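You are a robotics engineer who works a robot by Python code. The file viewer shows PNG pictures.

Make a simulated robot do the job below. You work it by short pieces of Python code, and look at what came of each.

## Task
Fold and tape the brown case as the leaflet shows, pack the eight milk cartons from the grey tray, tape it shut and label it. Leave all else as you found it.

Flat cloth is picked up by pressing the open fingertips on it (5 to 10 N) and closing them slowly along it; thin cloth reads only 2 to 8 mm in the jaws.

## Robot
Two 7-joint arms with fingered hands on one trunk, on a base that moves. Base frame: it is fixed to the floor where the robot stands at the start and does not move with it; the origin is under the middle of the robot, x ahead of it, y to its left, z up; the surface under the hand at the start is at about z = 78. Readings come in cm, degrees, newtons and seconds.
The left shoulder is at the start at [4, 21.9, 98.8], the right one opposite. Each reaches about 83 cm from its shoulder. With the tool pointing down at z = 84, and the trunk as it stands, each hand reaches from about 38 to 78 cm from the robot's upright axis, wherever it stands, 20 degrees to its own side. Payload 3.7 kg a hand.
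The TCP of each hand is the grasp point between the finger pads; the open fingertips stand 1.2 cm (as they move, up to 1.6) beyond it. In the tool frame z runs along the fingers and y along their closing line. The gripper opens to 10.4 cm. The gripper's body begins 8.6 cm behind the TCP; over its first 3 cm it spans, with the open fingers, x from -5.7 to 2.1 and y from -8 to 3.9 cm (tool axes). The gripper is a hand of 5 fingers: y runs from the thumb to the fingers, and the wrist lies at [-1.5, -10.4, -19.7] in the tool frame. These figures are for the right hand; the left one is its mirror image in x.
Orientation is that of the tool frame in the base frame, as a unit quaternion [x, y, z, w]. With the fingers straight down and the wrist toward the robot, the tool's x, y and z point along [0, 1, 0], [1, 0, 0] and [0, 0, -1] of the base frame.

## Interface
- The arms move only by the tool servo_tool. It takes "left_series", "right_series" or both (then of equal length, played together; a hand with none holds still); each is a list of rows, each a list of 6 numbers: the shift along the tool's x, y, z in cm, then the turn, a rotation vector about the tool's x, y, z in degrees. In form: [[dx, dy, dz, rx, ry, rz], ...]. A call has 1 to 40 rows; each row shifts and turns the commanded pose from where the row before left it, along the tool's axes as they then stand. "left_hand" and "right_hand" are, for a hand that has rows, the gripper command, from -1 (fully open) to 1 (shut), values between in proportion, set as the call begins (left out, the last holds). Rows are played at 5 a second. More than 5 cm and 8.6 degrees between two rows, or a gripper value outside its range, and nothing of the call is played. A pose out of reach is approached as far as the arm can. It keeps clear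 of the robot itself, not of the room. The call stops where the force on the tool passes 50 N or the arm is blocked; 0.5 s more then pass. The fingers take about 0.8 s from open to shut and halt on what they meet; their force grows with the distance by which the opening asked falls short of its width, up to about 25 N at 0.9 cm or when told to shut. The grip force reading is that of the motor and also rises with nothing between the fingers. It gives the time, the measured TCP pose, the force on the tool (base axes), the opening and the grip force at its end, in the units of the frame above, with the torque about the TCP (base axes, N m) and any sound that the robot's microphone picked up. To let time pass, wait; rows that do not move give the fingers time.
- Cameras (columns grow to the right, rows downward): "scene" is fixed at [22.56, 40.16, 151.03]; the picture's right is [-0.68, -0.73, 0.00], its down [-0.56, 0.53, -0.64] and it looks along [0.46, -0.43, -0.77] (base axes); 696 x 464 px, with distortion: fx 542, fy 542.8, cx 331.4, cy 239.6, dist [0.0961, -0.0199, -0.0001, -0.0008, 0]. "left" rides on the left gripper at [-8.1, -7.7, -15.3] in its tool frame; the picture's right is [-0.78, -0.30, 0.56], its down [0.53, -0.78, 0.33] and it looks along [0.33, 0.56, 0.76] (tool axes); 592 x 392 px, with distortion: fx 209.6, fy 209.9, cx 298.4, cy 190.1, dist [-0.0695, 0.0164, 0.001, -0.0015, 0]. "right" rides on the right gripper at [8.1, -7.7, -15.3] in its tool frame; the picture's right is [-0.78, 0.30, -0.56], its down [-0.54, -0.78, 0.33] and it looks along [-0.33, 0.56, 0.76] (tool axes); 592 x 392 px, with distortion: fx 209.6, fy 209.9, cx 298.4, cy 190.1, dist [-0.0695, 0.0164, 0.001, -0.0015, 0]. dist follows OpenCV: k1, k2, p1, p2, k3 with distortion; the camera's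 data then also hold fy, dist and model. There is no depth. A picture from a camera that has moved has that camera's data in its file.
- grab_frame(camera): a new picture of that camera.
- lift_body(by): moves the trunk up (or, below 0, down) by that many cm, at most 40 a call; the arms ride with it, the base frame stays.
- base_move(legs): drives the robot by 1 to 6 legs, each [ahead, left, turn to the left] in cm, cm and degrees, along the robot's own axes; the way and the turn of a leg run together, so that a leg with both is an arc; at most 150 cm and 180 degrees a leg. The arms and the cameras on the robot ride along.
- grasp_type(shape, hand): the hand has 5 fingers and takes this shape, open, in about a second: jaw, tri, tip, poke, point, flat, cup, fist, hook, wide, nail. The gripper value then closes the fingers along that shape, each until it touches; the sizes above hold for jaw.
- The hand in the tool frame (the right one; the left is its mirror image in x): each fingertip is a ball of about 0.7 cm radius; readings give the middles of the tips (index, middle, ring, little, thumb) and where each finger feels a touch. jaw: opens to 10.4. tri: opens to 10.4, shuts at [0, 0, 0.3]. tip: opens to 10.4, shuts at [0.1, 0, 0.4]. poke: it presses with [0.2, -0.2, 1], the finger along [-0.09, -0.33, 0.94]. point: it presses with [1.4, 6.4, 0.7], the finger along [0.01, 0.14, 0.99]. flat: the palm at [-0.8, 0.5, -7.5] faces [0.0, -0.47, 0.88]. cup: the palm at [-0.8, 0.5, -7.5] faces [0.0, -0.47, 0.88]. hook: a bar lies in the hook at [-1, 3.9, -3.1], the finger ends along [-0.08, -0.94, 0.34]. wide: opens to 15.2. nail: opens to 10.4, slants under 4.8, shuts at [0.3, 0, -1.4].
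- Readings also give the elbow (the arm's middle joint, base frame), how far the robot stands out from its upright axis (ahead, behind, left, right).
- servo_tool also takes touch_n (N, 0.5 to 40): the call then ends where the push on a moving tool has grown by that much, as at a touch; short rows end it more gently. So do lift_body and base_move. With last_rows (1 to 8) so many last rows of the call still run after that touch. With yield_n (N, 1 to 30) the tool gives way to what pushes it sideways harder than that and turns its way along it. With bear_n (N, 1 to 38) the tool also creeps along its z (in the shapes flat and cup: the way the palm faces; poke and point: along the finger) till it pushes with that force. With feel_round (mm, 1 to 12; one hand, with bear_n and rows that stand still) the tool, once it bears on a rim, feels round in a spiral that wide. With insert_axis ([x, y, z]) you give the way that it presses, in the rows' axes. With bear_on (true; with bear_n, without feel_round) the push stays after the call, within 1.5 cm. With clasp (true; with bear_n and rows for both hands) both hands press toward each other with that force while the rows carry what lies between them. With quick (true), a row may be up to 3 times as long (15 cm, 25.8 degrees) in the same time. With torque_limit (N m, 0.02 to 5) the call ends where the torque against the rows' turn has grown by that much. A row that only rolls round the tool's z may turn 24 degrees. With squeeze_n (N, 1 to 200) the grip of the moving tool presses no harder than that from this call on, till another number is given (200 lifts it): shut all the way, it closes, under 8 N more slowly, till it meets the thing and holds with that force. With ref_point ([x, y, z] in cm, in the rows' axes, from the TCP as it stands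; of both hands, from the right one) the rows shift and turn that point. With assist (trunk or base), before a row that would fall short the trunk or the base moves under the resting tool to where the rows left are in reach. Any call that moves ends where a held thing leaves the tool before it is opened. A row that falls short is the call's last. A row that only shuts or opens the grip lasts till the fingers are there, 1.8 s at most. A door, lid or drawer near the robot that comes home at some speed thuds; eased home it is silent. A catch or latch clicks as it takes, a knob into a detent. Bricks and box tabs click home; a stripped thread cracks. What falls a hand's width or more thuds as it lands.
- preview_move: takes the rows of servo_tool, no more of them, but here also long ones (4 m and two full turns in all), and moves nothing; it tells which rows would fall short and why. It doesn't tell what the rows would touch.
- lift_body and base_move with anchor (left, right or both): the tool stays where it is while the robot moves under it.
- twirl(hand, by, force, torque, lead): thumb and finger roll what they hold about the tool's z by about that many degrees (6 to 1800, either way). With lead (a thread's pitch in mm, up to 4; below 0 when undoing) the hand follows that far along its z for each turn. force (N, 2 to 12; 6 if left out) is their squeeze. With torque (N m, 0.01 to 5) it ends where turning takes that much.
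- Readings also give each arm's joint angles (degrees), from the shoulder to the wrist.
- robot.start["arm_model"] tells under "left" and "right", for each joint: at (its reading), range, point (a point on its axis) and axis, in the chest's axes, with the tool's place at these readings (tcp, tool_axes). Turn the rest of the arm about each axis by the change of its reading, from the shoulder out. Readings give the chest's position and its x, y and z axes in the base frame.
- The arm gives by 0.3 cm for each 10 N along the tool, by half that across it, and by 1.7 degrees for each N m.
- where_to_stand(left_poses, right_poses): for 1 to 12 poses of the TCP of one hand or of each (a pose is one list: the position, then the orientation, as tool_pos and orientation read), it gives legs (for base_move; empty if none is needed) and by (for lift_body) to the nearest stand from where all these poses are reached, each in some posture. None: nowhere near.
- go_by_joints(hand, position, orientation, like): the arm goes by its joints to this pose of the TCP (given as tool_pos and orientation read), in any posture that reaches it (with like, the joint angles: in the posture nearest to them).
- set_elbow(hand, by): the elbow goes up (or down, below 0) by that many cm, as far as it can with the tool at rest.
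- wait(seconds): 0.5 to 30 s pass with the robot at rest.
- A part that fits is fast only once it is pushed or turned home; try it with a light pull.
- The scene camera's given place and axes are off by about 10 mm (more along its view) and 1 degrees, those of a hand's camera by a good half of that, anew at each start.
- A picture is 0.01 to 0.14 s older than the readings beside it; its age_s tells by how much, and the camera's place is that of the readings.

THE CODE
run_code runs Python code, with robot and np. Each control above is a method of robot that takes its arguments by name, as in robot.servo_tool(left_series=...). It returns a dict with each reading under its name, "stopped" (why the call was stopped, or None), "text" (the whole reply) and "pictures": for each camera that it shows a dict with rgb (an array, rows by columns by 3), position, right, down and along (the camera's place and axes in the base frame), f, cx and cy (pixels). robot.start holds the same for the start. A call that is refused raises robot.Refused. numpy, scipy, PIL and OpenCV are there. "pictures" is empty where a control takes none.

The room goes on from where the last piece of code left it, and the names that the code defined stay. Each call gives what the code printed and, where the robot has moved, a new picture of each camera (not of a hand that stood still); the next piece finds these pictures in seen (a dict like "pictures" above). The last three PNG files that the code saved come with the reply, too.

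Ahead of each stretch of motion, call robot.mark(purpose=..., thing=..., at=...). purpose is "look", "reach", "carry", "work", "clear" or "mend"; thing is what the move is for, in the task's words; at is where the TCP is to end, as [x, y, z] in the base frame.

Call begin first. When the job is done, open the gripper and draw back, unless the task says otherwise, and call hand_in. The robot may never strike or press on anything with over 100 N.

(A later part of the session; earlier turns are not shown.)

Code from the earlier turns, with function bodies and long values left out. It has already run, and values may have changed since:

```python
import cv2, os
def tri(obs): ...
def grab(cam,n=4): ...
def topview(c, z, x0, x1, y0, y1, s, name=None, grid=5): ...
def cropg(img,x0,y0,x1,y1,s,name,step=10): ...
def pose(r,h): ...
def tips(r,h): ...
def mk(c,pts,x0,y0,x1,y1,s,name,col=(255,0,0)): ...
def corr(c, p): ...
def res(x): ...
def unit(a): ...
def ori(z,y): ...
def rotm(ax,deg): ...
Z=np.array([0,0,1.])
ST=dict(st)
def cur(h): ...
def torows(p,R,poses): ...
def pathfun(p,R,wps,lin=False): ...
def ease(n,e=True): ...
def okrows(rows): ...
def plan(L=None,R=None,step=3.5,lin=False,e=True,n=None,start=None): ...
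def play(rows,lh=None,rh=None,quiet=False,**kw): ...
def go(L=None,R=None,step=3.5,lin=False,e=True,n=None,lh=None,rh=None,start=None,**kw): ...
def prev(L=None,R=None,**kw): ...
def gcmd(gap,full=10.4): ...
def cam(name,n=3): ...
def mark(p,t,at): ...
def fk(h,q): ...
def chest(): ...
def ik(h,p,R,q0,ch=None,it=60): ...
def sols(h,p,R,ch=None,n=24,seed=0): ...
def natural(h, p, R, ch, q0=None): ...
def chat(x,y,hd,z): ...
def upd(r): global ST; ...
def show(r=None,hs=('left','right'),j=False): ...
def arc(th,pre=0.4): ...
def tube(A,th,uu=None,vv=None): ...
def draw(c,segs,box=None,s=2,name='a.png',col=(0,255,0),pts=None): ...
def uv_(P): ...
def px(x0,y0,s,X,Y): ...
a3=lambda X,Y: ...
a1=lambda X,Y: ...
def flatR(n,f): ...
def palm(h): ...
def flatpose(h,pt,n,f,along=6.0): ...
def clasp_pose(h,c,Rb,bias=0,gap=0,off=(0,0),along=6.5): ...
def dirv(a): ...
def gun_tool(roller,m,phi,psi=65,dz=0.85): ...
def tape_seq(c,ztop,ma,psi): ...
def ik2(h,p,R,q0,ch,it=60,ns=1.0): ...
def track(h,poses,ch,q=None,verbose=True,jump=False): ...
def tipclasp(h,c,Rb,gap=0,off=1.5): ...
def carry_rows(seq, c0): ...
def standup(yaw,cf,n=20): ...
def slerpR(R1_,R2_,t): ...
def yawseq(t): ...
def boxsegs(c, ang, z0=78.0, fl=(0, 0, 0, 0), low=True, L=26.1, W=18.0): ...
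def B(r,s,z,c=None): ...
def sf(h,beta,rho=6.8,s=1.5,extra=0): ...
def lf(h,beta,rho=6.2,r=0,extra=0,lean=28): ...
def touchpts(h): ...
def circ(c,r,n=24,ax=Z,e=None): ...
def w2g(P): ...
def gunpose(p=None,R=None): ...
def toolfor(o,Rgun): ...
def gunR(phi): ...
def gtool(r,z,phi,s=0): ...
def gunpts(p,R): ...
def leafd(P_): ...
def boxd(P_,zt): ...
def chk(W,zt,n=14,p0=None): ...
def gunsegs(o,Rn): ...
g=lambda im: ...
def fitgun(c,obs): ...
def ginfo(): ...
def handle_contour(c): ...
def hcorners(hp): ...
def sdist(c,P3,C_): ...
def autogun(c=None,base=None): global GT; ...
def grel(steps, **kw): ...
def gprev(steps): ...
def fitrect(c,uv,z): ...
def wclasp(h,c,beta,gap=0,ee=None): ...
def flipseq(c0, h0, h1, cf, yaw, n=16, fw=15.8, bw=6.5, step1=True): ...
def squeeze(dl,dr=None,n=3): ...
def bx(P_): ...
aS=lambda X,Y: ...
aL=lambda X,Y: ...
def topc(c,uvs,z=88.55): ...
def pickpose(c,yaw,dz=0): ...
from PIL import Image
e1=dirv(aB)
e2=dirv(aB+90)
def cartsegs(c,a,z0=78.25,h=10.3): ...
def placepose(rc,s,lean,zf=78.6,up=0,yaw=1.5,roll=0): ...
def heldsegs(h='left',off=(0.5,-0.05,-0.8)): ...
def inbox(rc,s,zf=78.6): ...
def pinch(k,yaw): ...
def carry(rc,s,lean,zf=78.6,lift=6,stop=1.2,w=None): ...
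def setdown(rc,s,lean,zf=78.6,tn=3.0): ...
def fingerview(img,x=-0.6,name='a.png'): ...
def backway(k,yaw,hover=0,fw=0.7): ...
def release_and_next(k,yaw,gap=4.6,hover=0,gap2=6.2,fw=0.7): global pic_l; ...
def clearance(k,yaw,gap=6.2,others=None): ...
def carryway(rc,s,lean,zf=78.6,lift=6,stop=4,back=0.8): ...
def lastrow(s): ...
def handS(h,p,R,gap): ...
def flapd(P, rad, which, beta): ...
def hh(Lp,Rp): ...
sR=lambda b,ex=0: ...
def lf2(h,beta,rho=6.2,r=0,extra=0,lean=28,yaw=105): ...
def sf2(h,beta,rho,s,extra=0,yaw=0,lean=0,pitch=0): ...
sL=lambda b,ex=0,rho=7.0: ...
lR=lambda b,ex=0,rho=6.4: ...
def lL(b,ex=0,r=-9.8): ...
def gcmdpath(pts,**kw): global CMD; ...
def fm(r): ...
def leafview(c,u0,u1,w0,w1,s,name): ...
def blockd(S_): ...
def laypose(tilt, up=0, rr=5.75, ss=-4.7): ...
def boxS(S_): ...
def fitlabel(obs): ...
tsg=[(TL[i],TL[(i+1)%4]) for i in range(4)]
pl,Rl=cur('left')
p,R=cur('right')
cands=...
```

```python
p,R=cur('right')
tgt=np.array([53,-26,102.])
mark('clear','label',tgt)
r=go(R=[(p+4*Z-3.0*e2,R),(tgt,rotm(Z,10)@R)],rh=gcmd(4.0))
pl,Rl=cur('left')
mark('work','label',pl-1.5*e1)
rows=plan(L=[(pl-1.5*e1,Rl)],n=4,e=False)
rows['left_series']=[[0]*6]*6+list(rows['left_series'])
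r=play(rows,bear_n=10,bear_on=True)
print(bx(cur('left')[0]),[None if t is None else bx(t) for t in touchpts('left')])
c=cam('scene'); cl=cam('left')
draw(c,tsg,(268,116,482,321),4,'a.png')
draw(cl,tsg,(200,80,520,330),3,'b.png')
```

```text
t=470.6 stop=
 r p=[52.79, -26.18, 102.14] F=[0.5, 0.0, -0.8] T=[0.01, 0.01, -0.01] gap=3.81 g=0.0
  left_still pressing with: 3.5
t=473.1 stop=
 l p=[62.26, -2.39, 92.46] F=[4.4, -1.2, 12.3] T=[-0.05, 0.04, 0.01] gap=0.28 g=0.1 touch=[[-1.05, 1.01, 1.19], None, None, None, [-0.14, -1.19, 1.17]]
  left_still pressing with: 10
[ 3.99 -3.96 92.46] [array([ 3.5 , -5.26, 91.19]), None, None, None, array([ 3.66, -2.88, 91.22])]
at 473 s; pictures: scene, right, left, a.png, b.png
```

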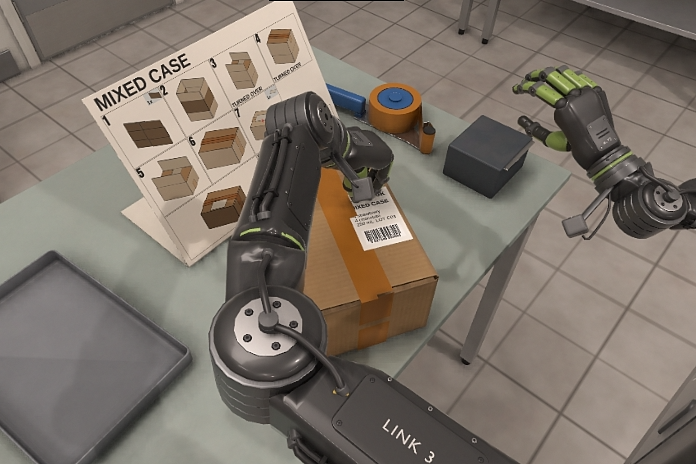

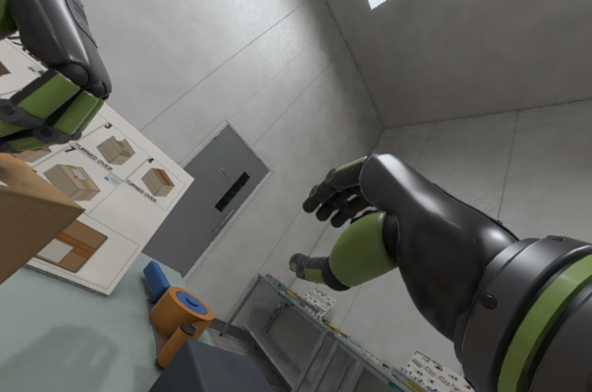

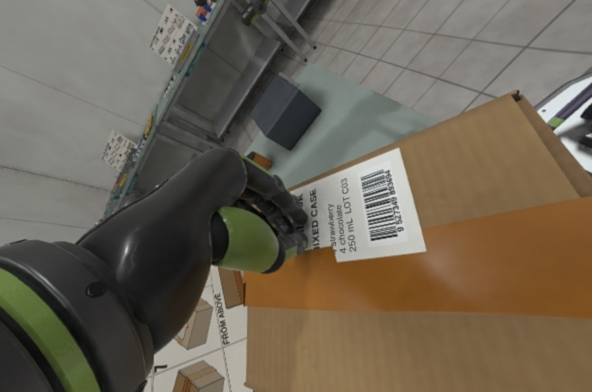

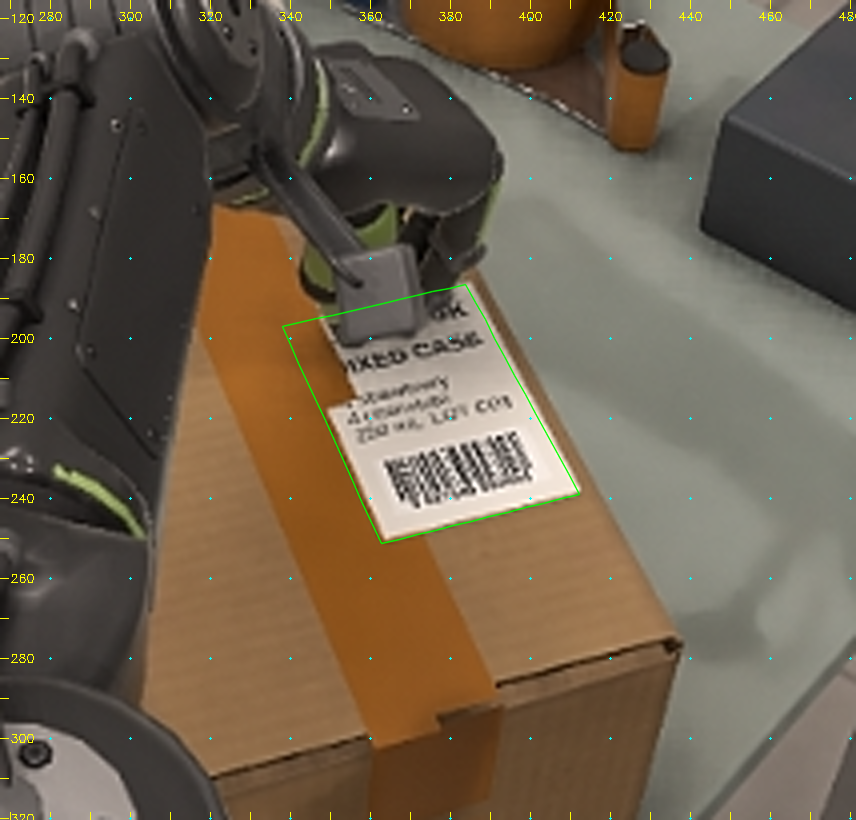

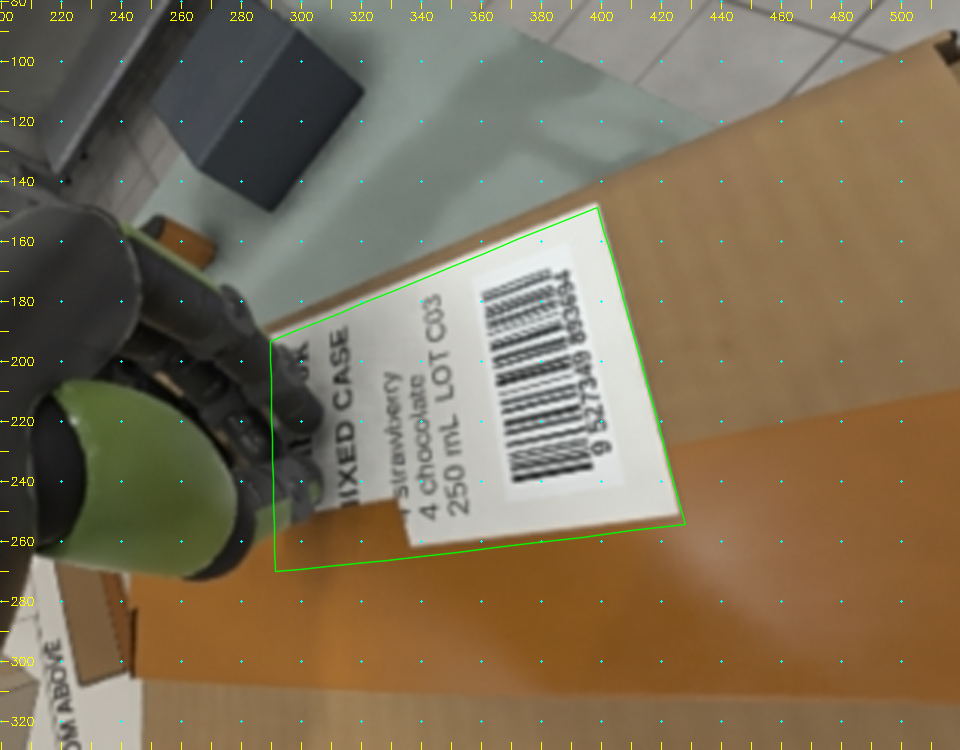

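```python
pl,Rl=cur('left'); z=pl[2]
lanes=[(2.5,-3.2),(-4.0,-3.2),(-4.2,-6.3),(4.6,-6.3),(4.4,-4.2),(0.3,-4.6)]
W=[(B(r_,s_,z),Rl) for r_,s_ in lanes]
rows=plan(L=W,lin=True,e=False,n=24)
print(np.round(np.array(rows['left_series'])[:,:3],2))
print(robot.preview_move(**rows)['text'])
```

```text
[[-0.76 -0.78 -0.15]
 [-0.89 -0.57 -0.16]
 [-1.03 -0.34 -0.16]
 [-1.03 -0.34 -0.16]
 [-1.03 -0.34 -0.16]
 [-1.03 -0.34 -0.16]
 [-1.03 -0.34 -0.16]
 [-0.69  0.4  -0.08]
 [-0.41  1.02 -0.01]
 [-0.41  1.02 -0.01]
 [ 0.61  0.54  0.12]
 [ 1.03  0.34  0.16]
 [ 1.03  0.34  0.16]
 [ 1.03  0.34  0.16]
 [ 1.03  0.34  0.16]
 [ 1.03  0.34  0.16]
 [ 1.03  0.34  0.16]
 [ 1.03  0.34  0.16]
 [ 0.5  -0.62  0.04]
 [ 0.25 -1.07 -0.02]
 [-0.74 -0.44 -0.13]
 [-1.06 -0.24 -0.16]
 [-1.06 -0.24 -0.16]
 [-1.06 -0.24 -0.16]]
every row is in reach
left fingertips at the last pose, as now bent (base frame): [[57.7, -2.1, 91.5], [59.4, -2.1, 91.7], [60.9, -2.4, 92.3], [62.3, -2.7, 93.7], [58.7, -0.4, 91.6]]
at 473 s; pictures: scene
```

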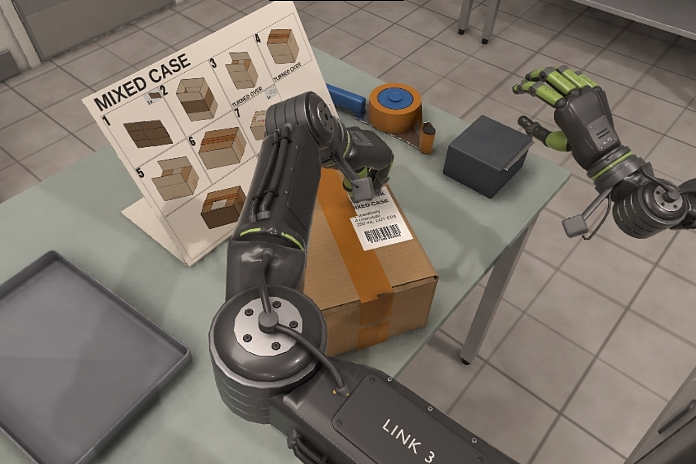

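```python
mark('work','label',W[-1][0])
r=play(rows,bear_n=8)
print(bx(cur('left')[0]),[None if t is None else bx(t) for t in touchpts('left')])
c=cam('scene'); cl=cam('left')
draw(c,tsg,(268,116,482,321),4,'a.png')
draw(cl,tsg,(200,80,520,330),3,'b.png')
```

```text
t=478.4 stop=
 l p=[58.65, -1.33, 92.61] F=[4.4, -0.7, 11.6] T=[0.04, -0.01, -0.01] gap=0.3 g=0.1 touch=[[-1.05, 0.74, 1.21], None, None, None, [-0.19, -1.18, 1.15]]
[ 0.26 -4.52 92.61] [array([-0.31, -5.56, 91.3 ]), None, None, None, array([-0.12, -3.46, 91.39])]
at 478 s; pictures: scene, left, a.png, b.png
```

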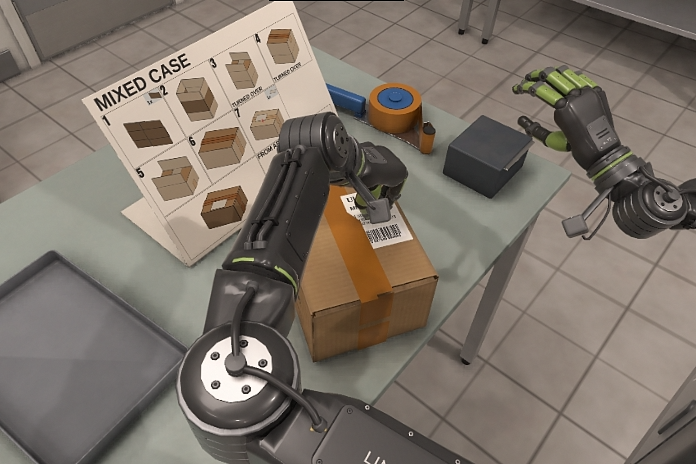

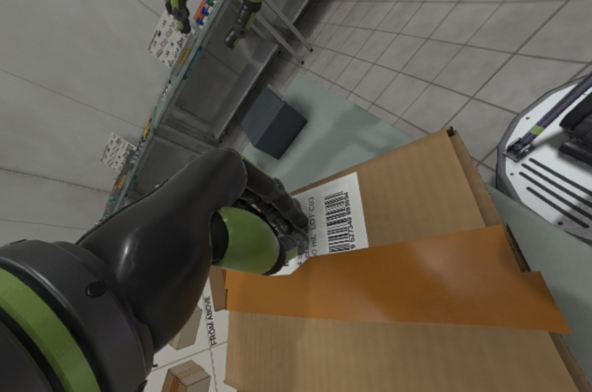

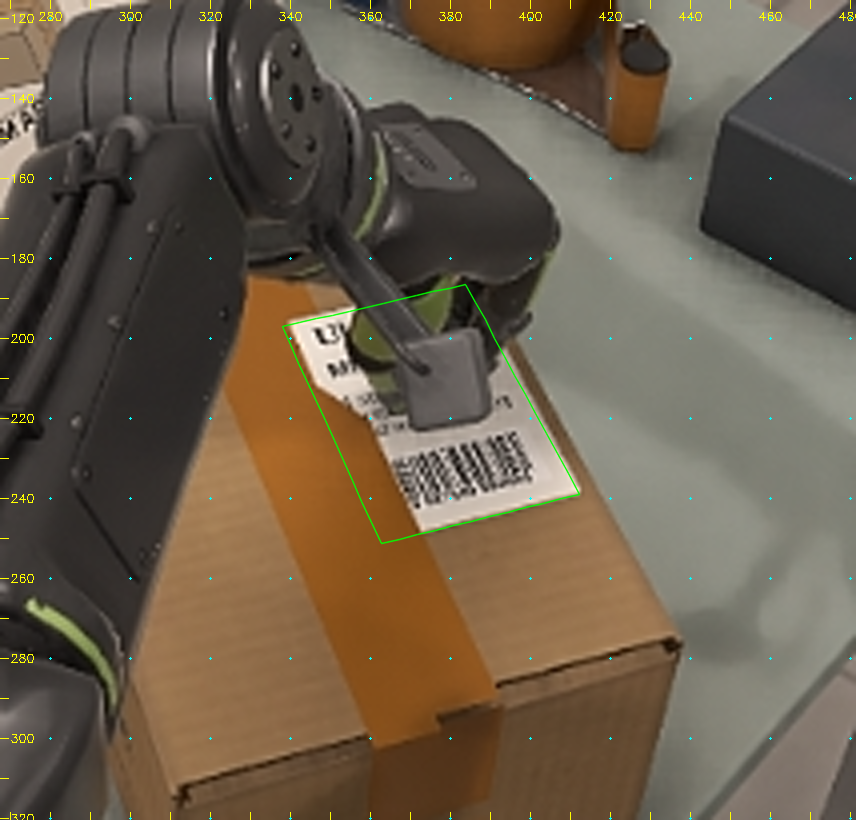

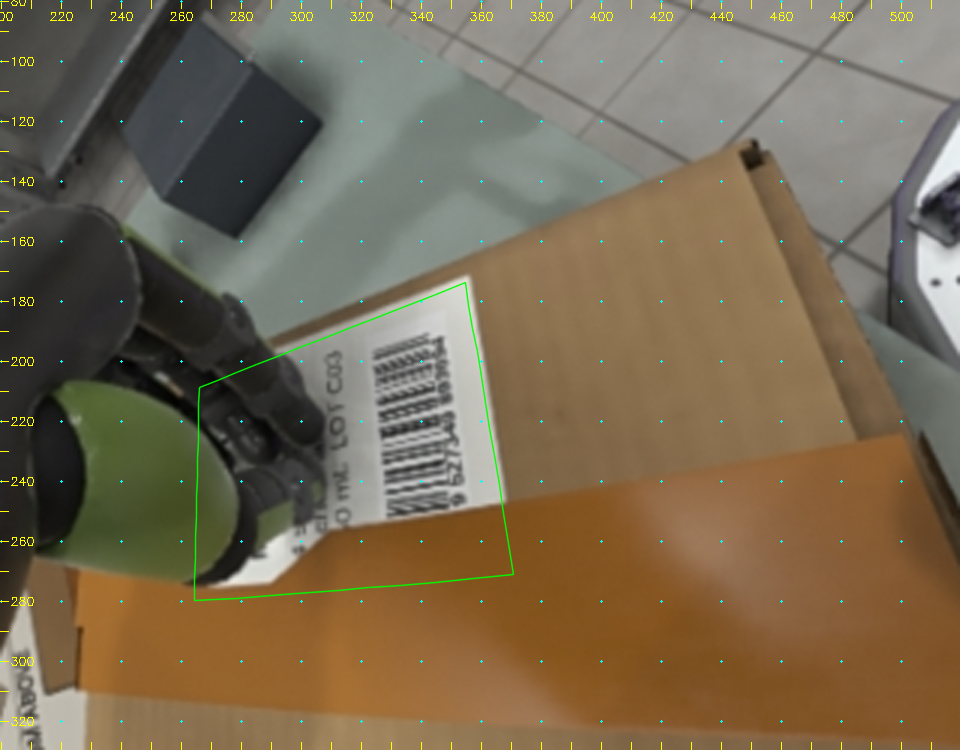

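```python
pl,Rl=cur('left'); pr,Rr=cur('right')
st={'left':(pl+5*Z,Rl)}
for tgt,Rt in [((50,26,108),rotm(Z,35)@Rl),((52,24,106),Rl),((48,30,108),rotm(Z,45)@Rl)]:
    rows=plan(L=[(pl+5*Z,Rl),(np.array(tgt,float),Rt)],step=4.5,e=False)
    print(robot.preview_move(**rows)['text'])
```

```text
every row is in reach
left fingertips at the last pose, as now bent (base frame): [[49.7, 25.2, 107.1], [51.3, 25.9, 107.3], [52.6, 26.5, 107.9], [54.0, 27.1, 109.3], [49.6, 26.9, 107.2]]
every row is in reach
left fingertips at the last pose, as now bent (base frame): [[51.2, 23.5, 105.0], [52.9, 23.1, 105.3], [54.4, 22.9, 105.9], [55.8, 22.6, 107.3], [52.1, 24.9, 105.2]]
every row is in reach
left fingertips at the last pose, as now bent (base frame): [[47.8, 29.2, 107.1], [49.3, 30.1, 107.3], [50.5, 31.0, 108.0], [51.7, 31.8, 109.4], [47.4, 30.8, 107.2]]
at 478 s; pictures: scene
```

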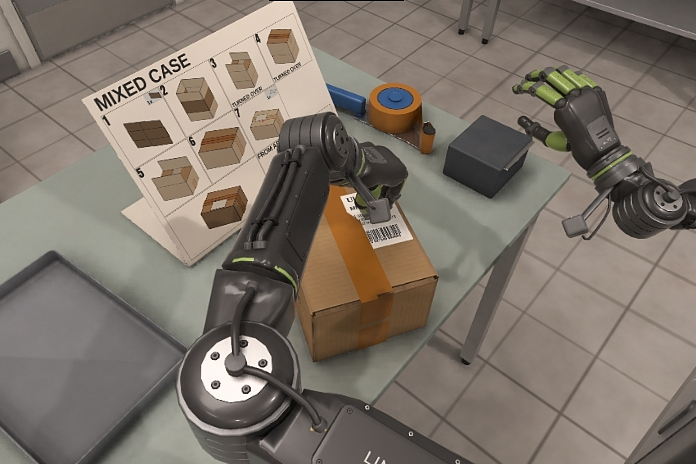

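```python
pl,Rl=cur('left')
p1=pl+6*Z+1.5*e2
mark('clear','label',p1)
r=go(L=[(p1,Rl)],n=4)
c=cam('scene'); cl=cam('left')
draw(c,tsg,(268,116,482,321),4,'a.png')
draw(cl,tsg,(200,120,520,370),3,'b.png')
```

```text
t=480.4 stop=
 l p=[58.99, 0.08, 97.81] F=[0.2, 0.0, 0.2] T=[-0.05, 0.0, -0.03] gap=0.43 g=0.1
at 480 s; pictures: scene, left, a.png, b.png
```

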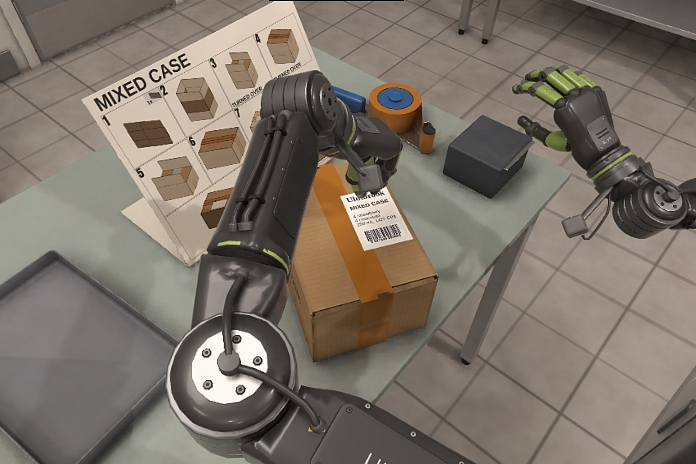

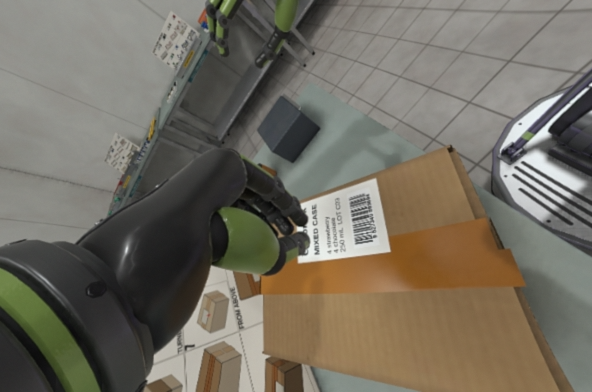

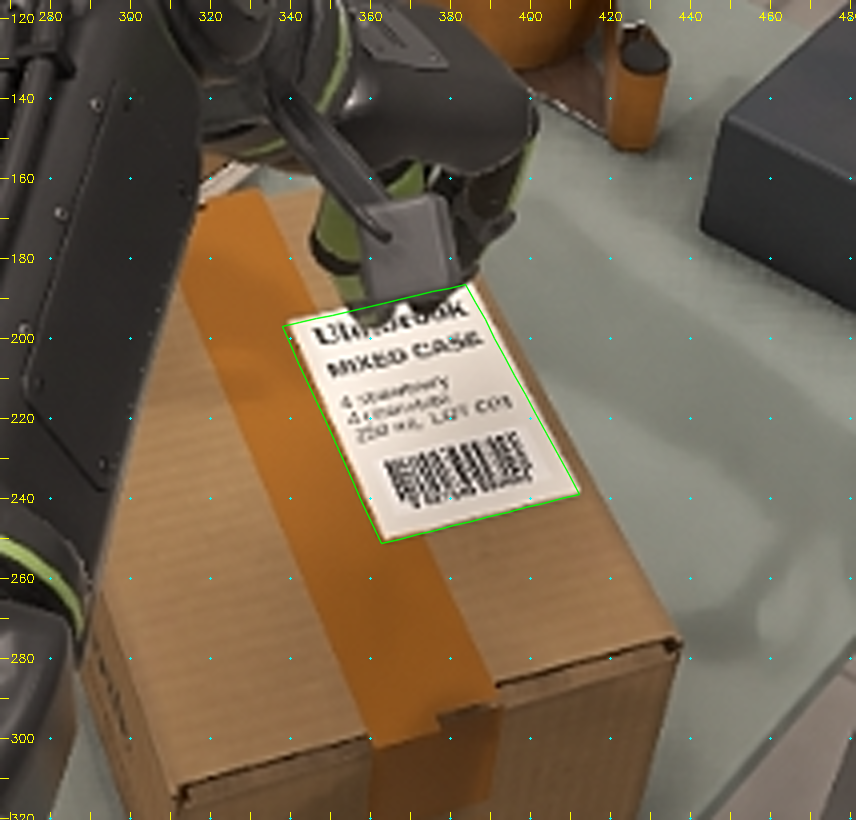

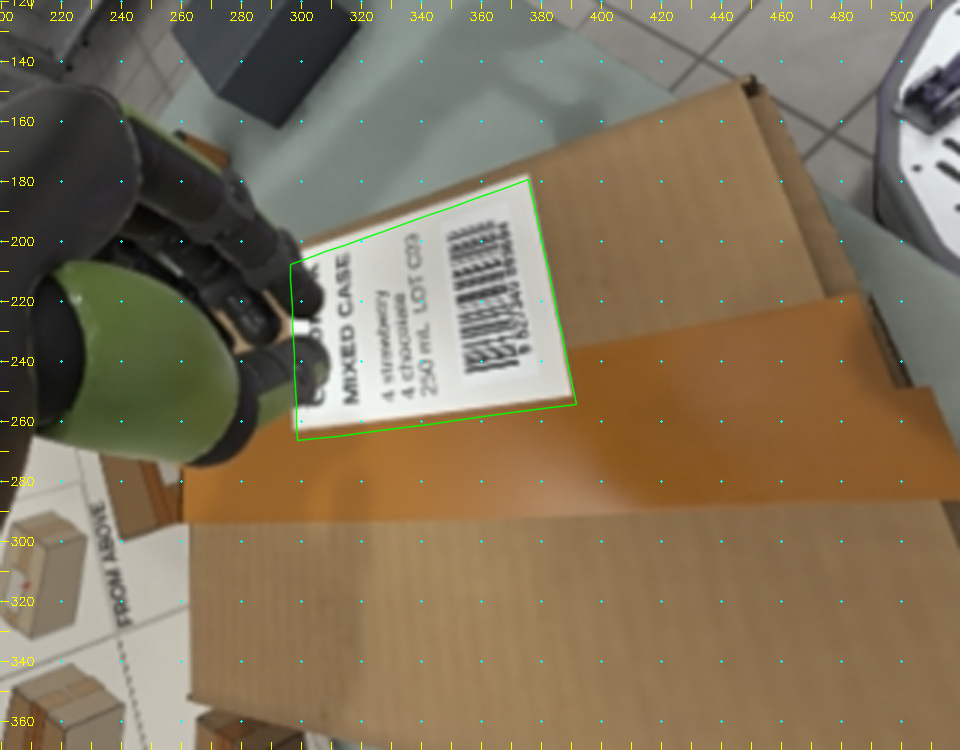

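```python
pl,Rl=cur('left'); pr,Rr=cur('right')
tgt=np.array([48,32,103.]); Rt=rotm(Z,45)@Rl
rows=plan(L=[(tgt,Rt)])
rows['right_series']=[[0]*6]*len(rows['left_series'])
t=robot.preview_move(**rows)['text']; print(t)
if 'fall short' not in t:
    mark('clear','brown case',tgt)
    r=play(rows,lh=-1,rh=-1)
c=cam('scene')
a=robot.start['pictures']['scene']['rgb']; b=c['rgb']
Image.fromarray(np.concatenate([cv2.resize(a,None,fx=1.5,fy=1.5,interpolation=cv2.INTER_CUBIC),cv2.resize(np.asarray(b).astype(np.uint8),None,fx=1.5,fy=1.5,interpolation=cv2.INTER_CUBIC)],0)).save('a.png')
cropg(b,250,130,470,380,4,'b.png');
```

```text
every row is in reach
left fingertips at the last pose, as now bent (base frame): [[48.1, 31.0, 102.7], [49.5, 32.1, 102.9], [50.7, 33.0, 103.5], [51.9, 33.8, 104.9], [47.5, 32.8, 102.8]]
right fingertips at the last pose, as now bent (base frame): [[54.1, -25.5, 104.5], [53.8, -27.2, 104.7], [53.2, -28.7, 105.0], [51.8, -29.9, 105.8], [52.2, -26.5, 99.4]]
t=483.6 stop=
 l p=[47.94, 31.87, 103.06] F=[-0.4, 1.8, -0.1] T=[-0.02, 0.01, -0.01] gap=9.85 g=0.0
 r p=[52.77, -26.19, 102.14] F=[0.3, -0.7, -0.8] T=[-0.01, 0.01, -0.02] gap=9.48 g=0.0
at 484 s; pictures: scene, right, left, a.png, b.png
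```

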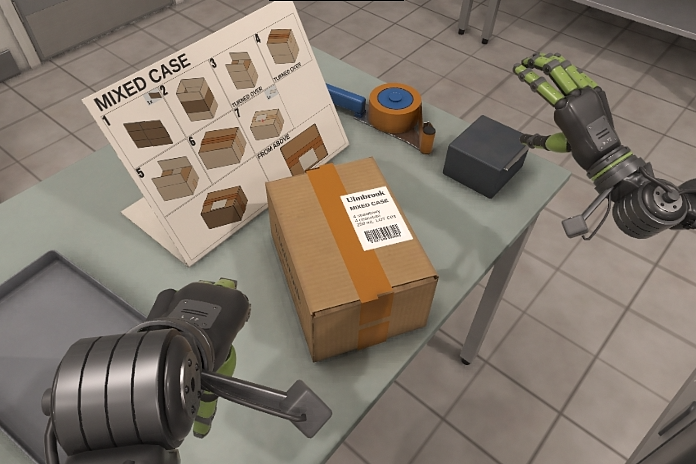

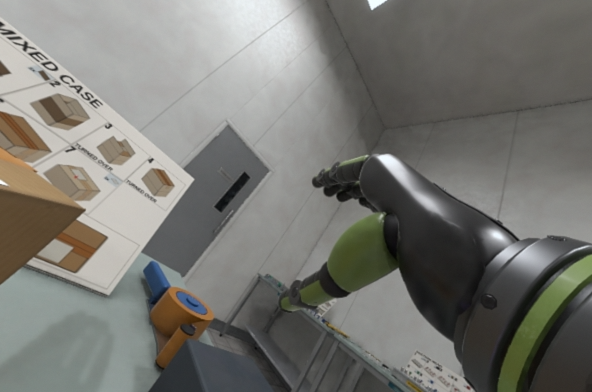

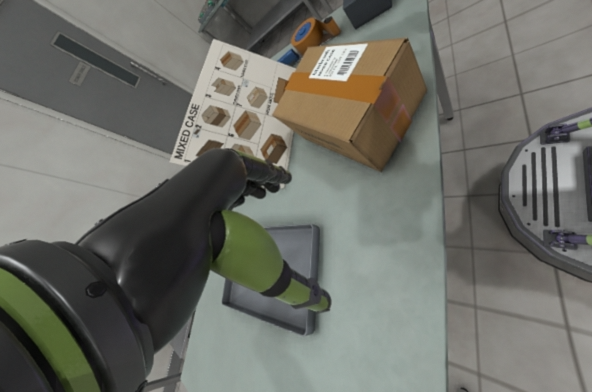

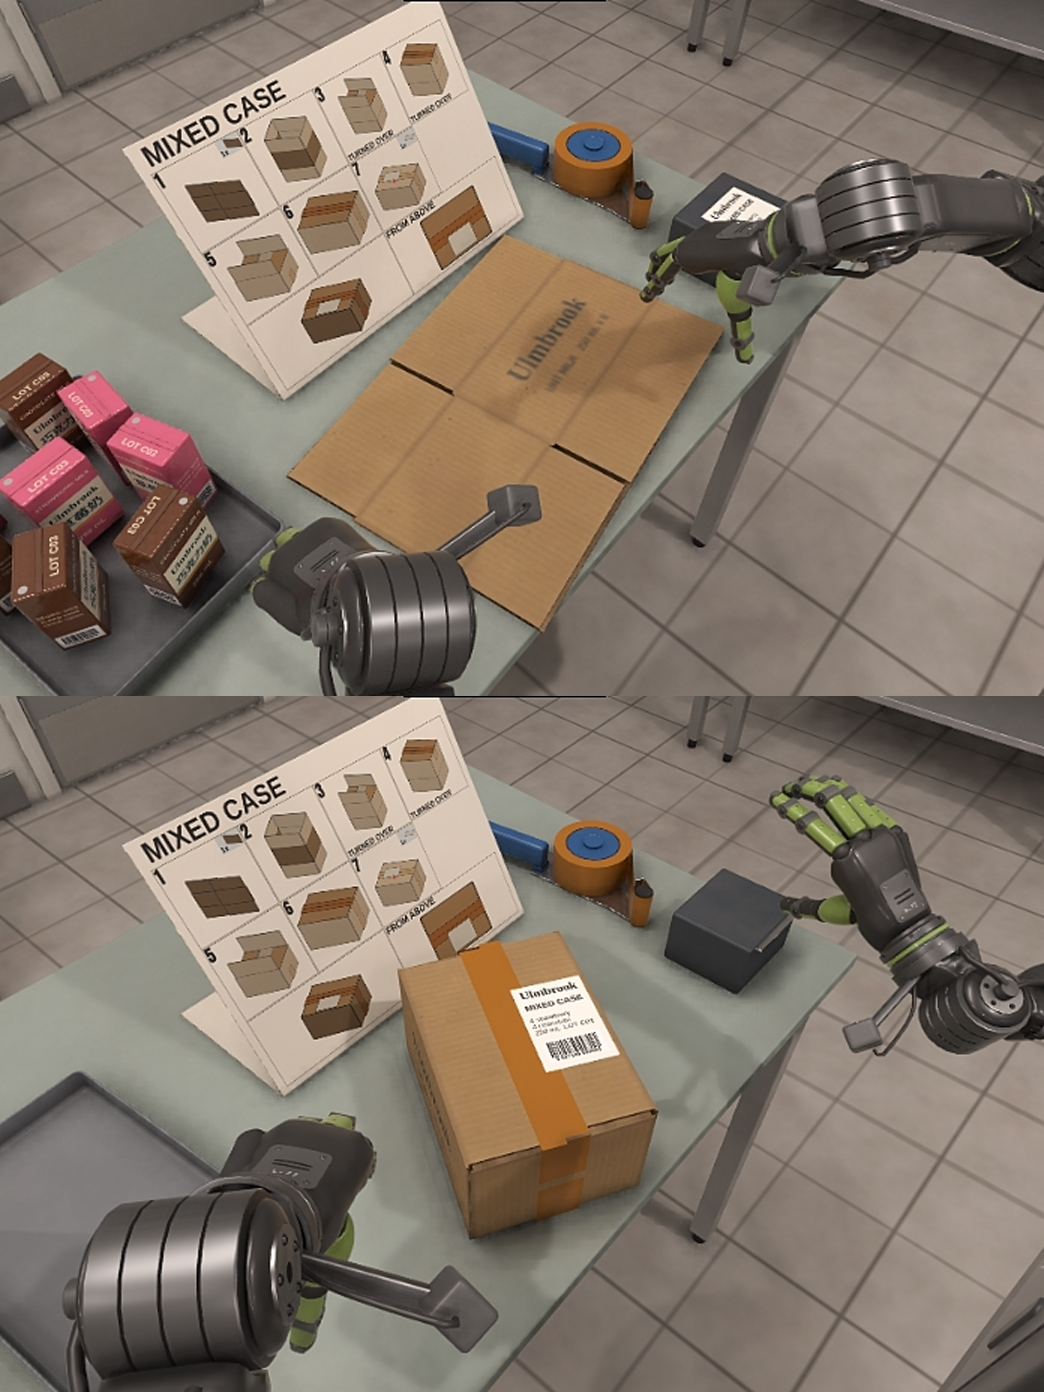

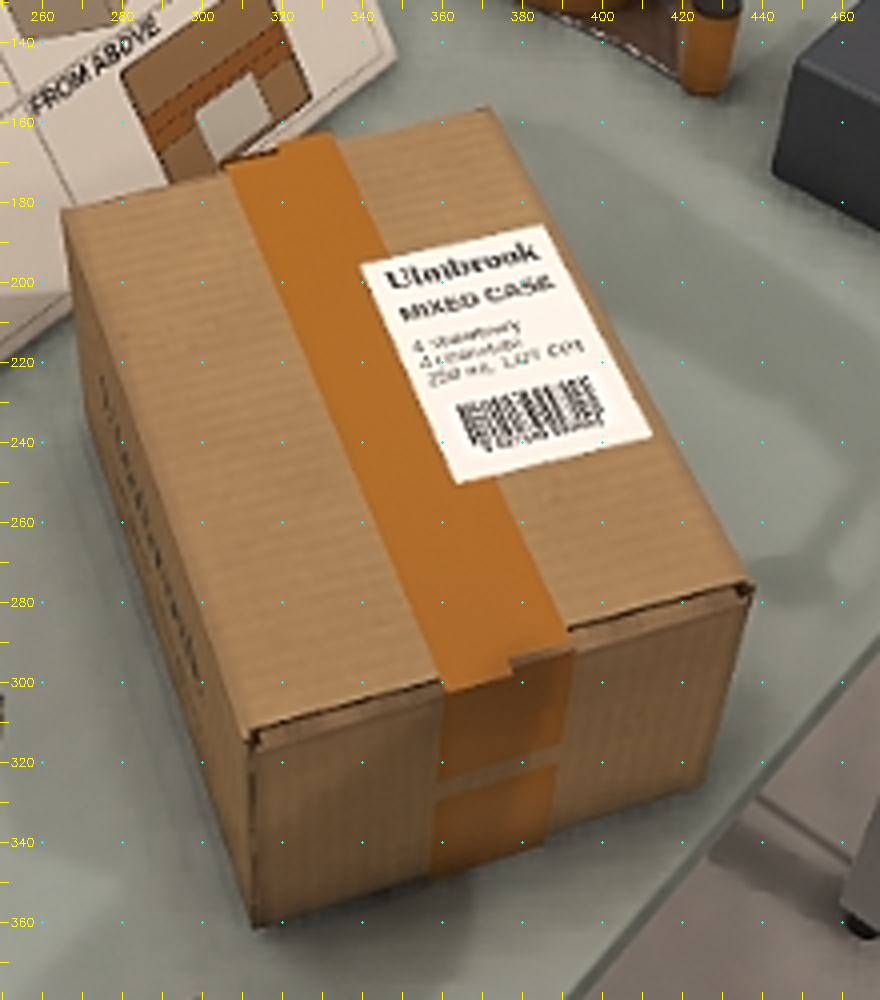

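Request:
hand_in()

```text
Handed in.
```

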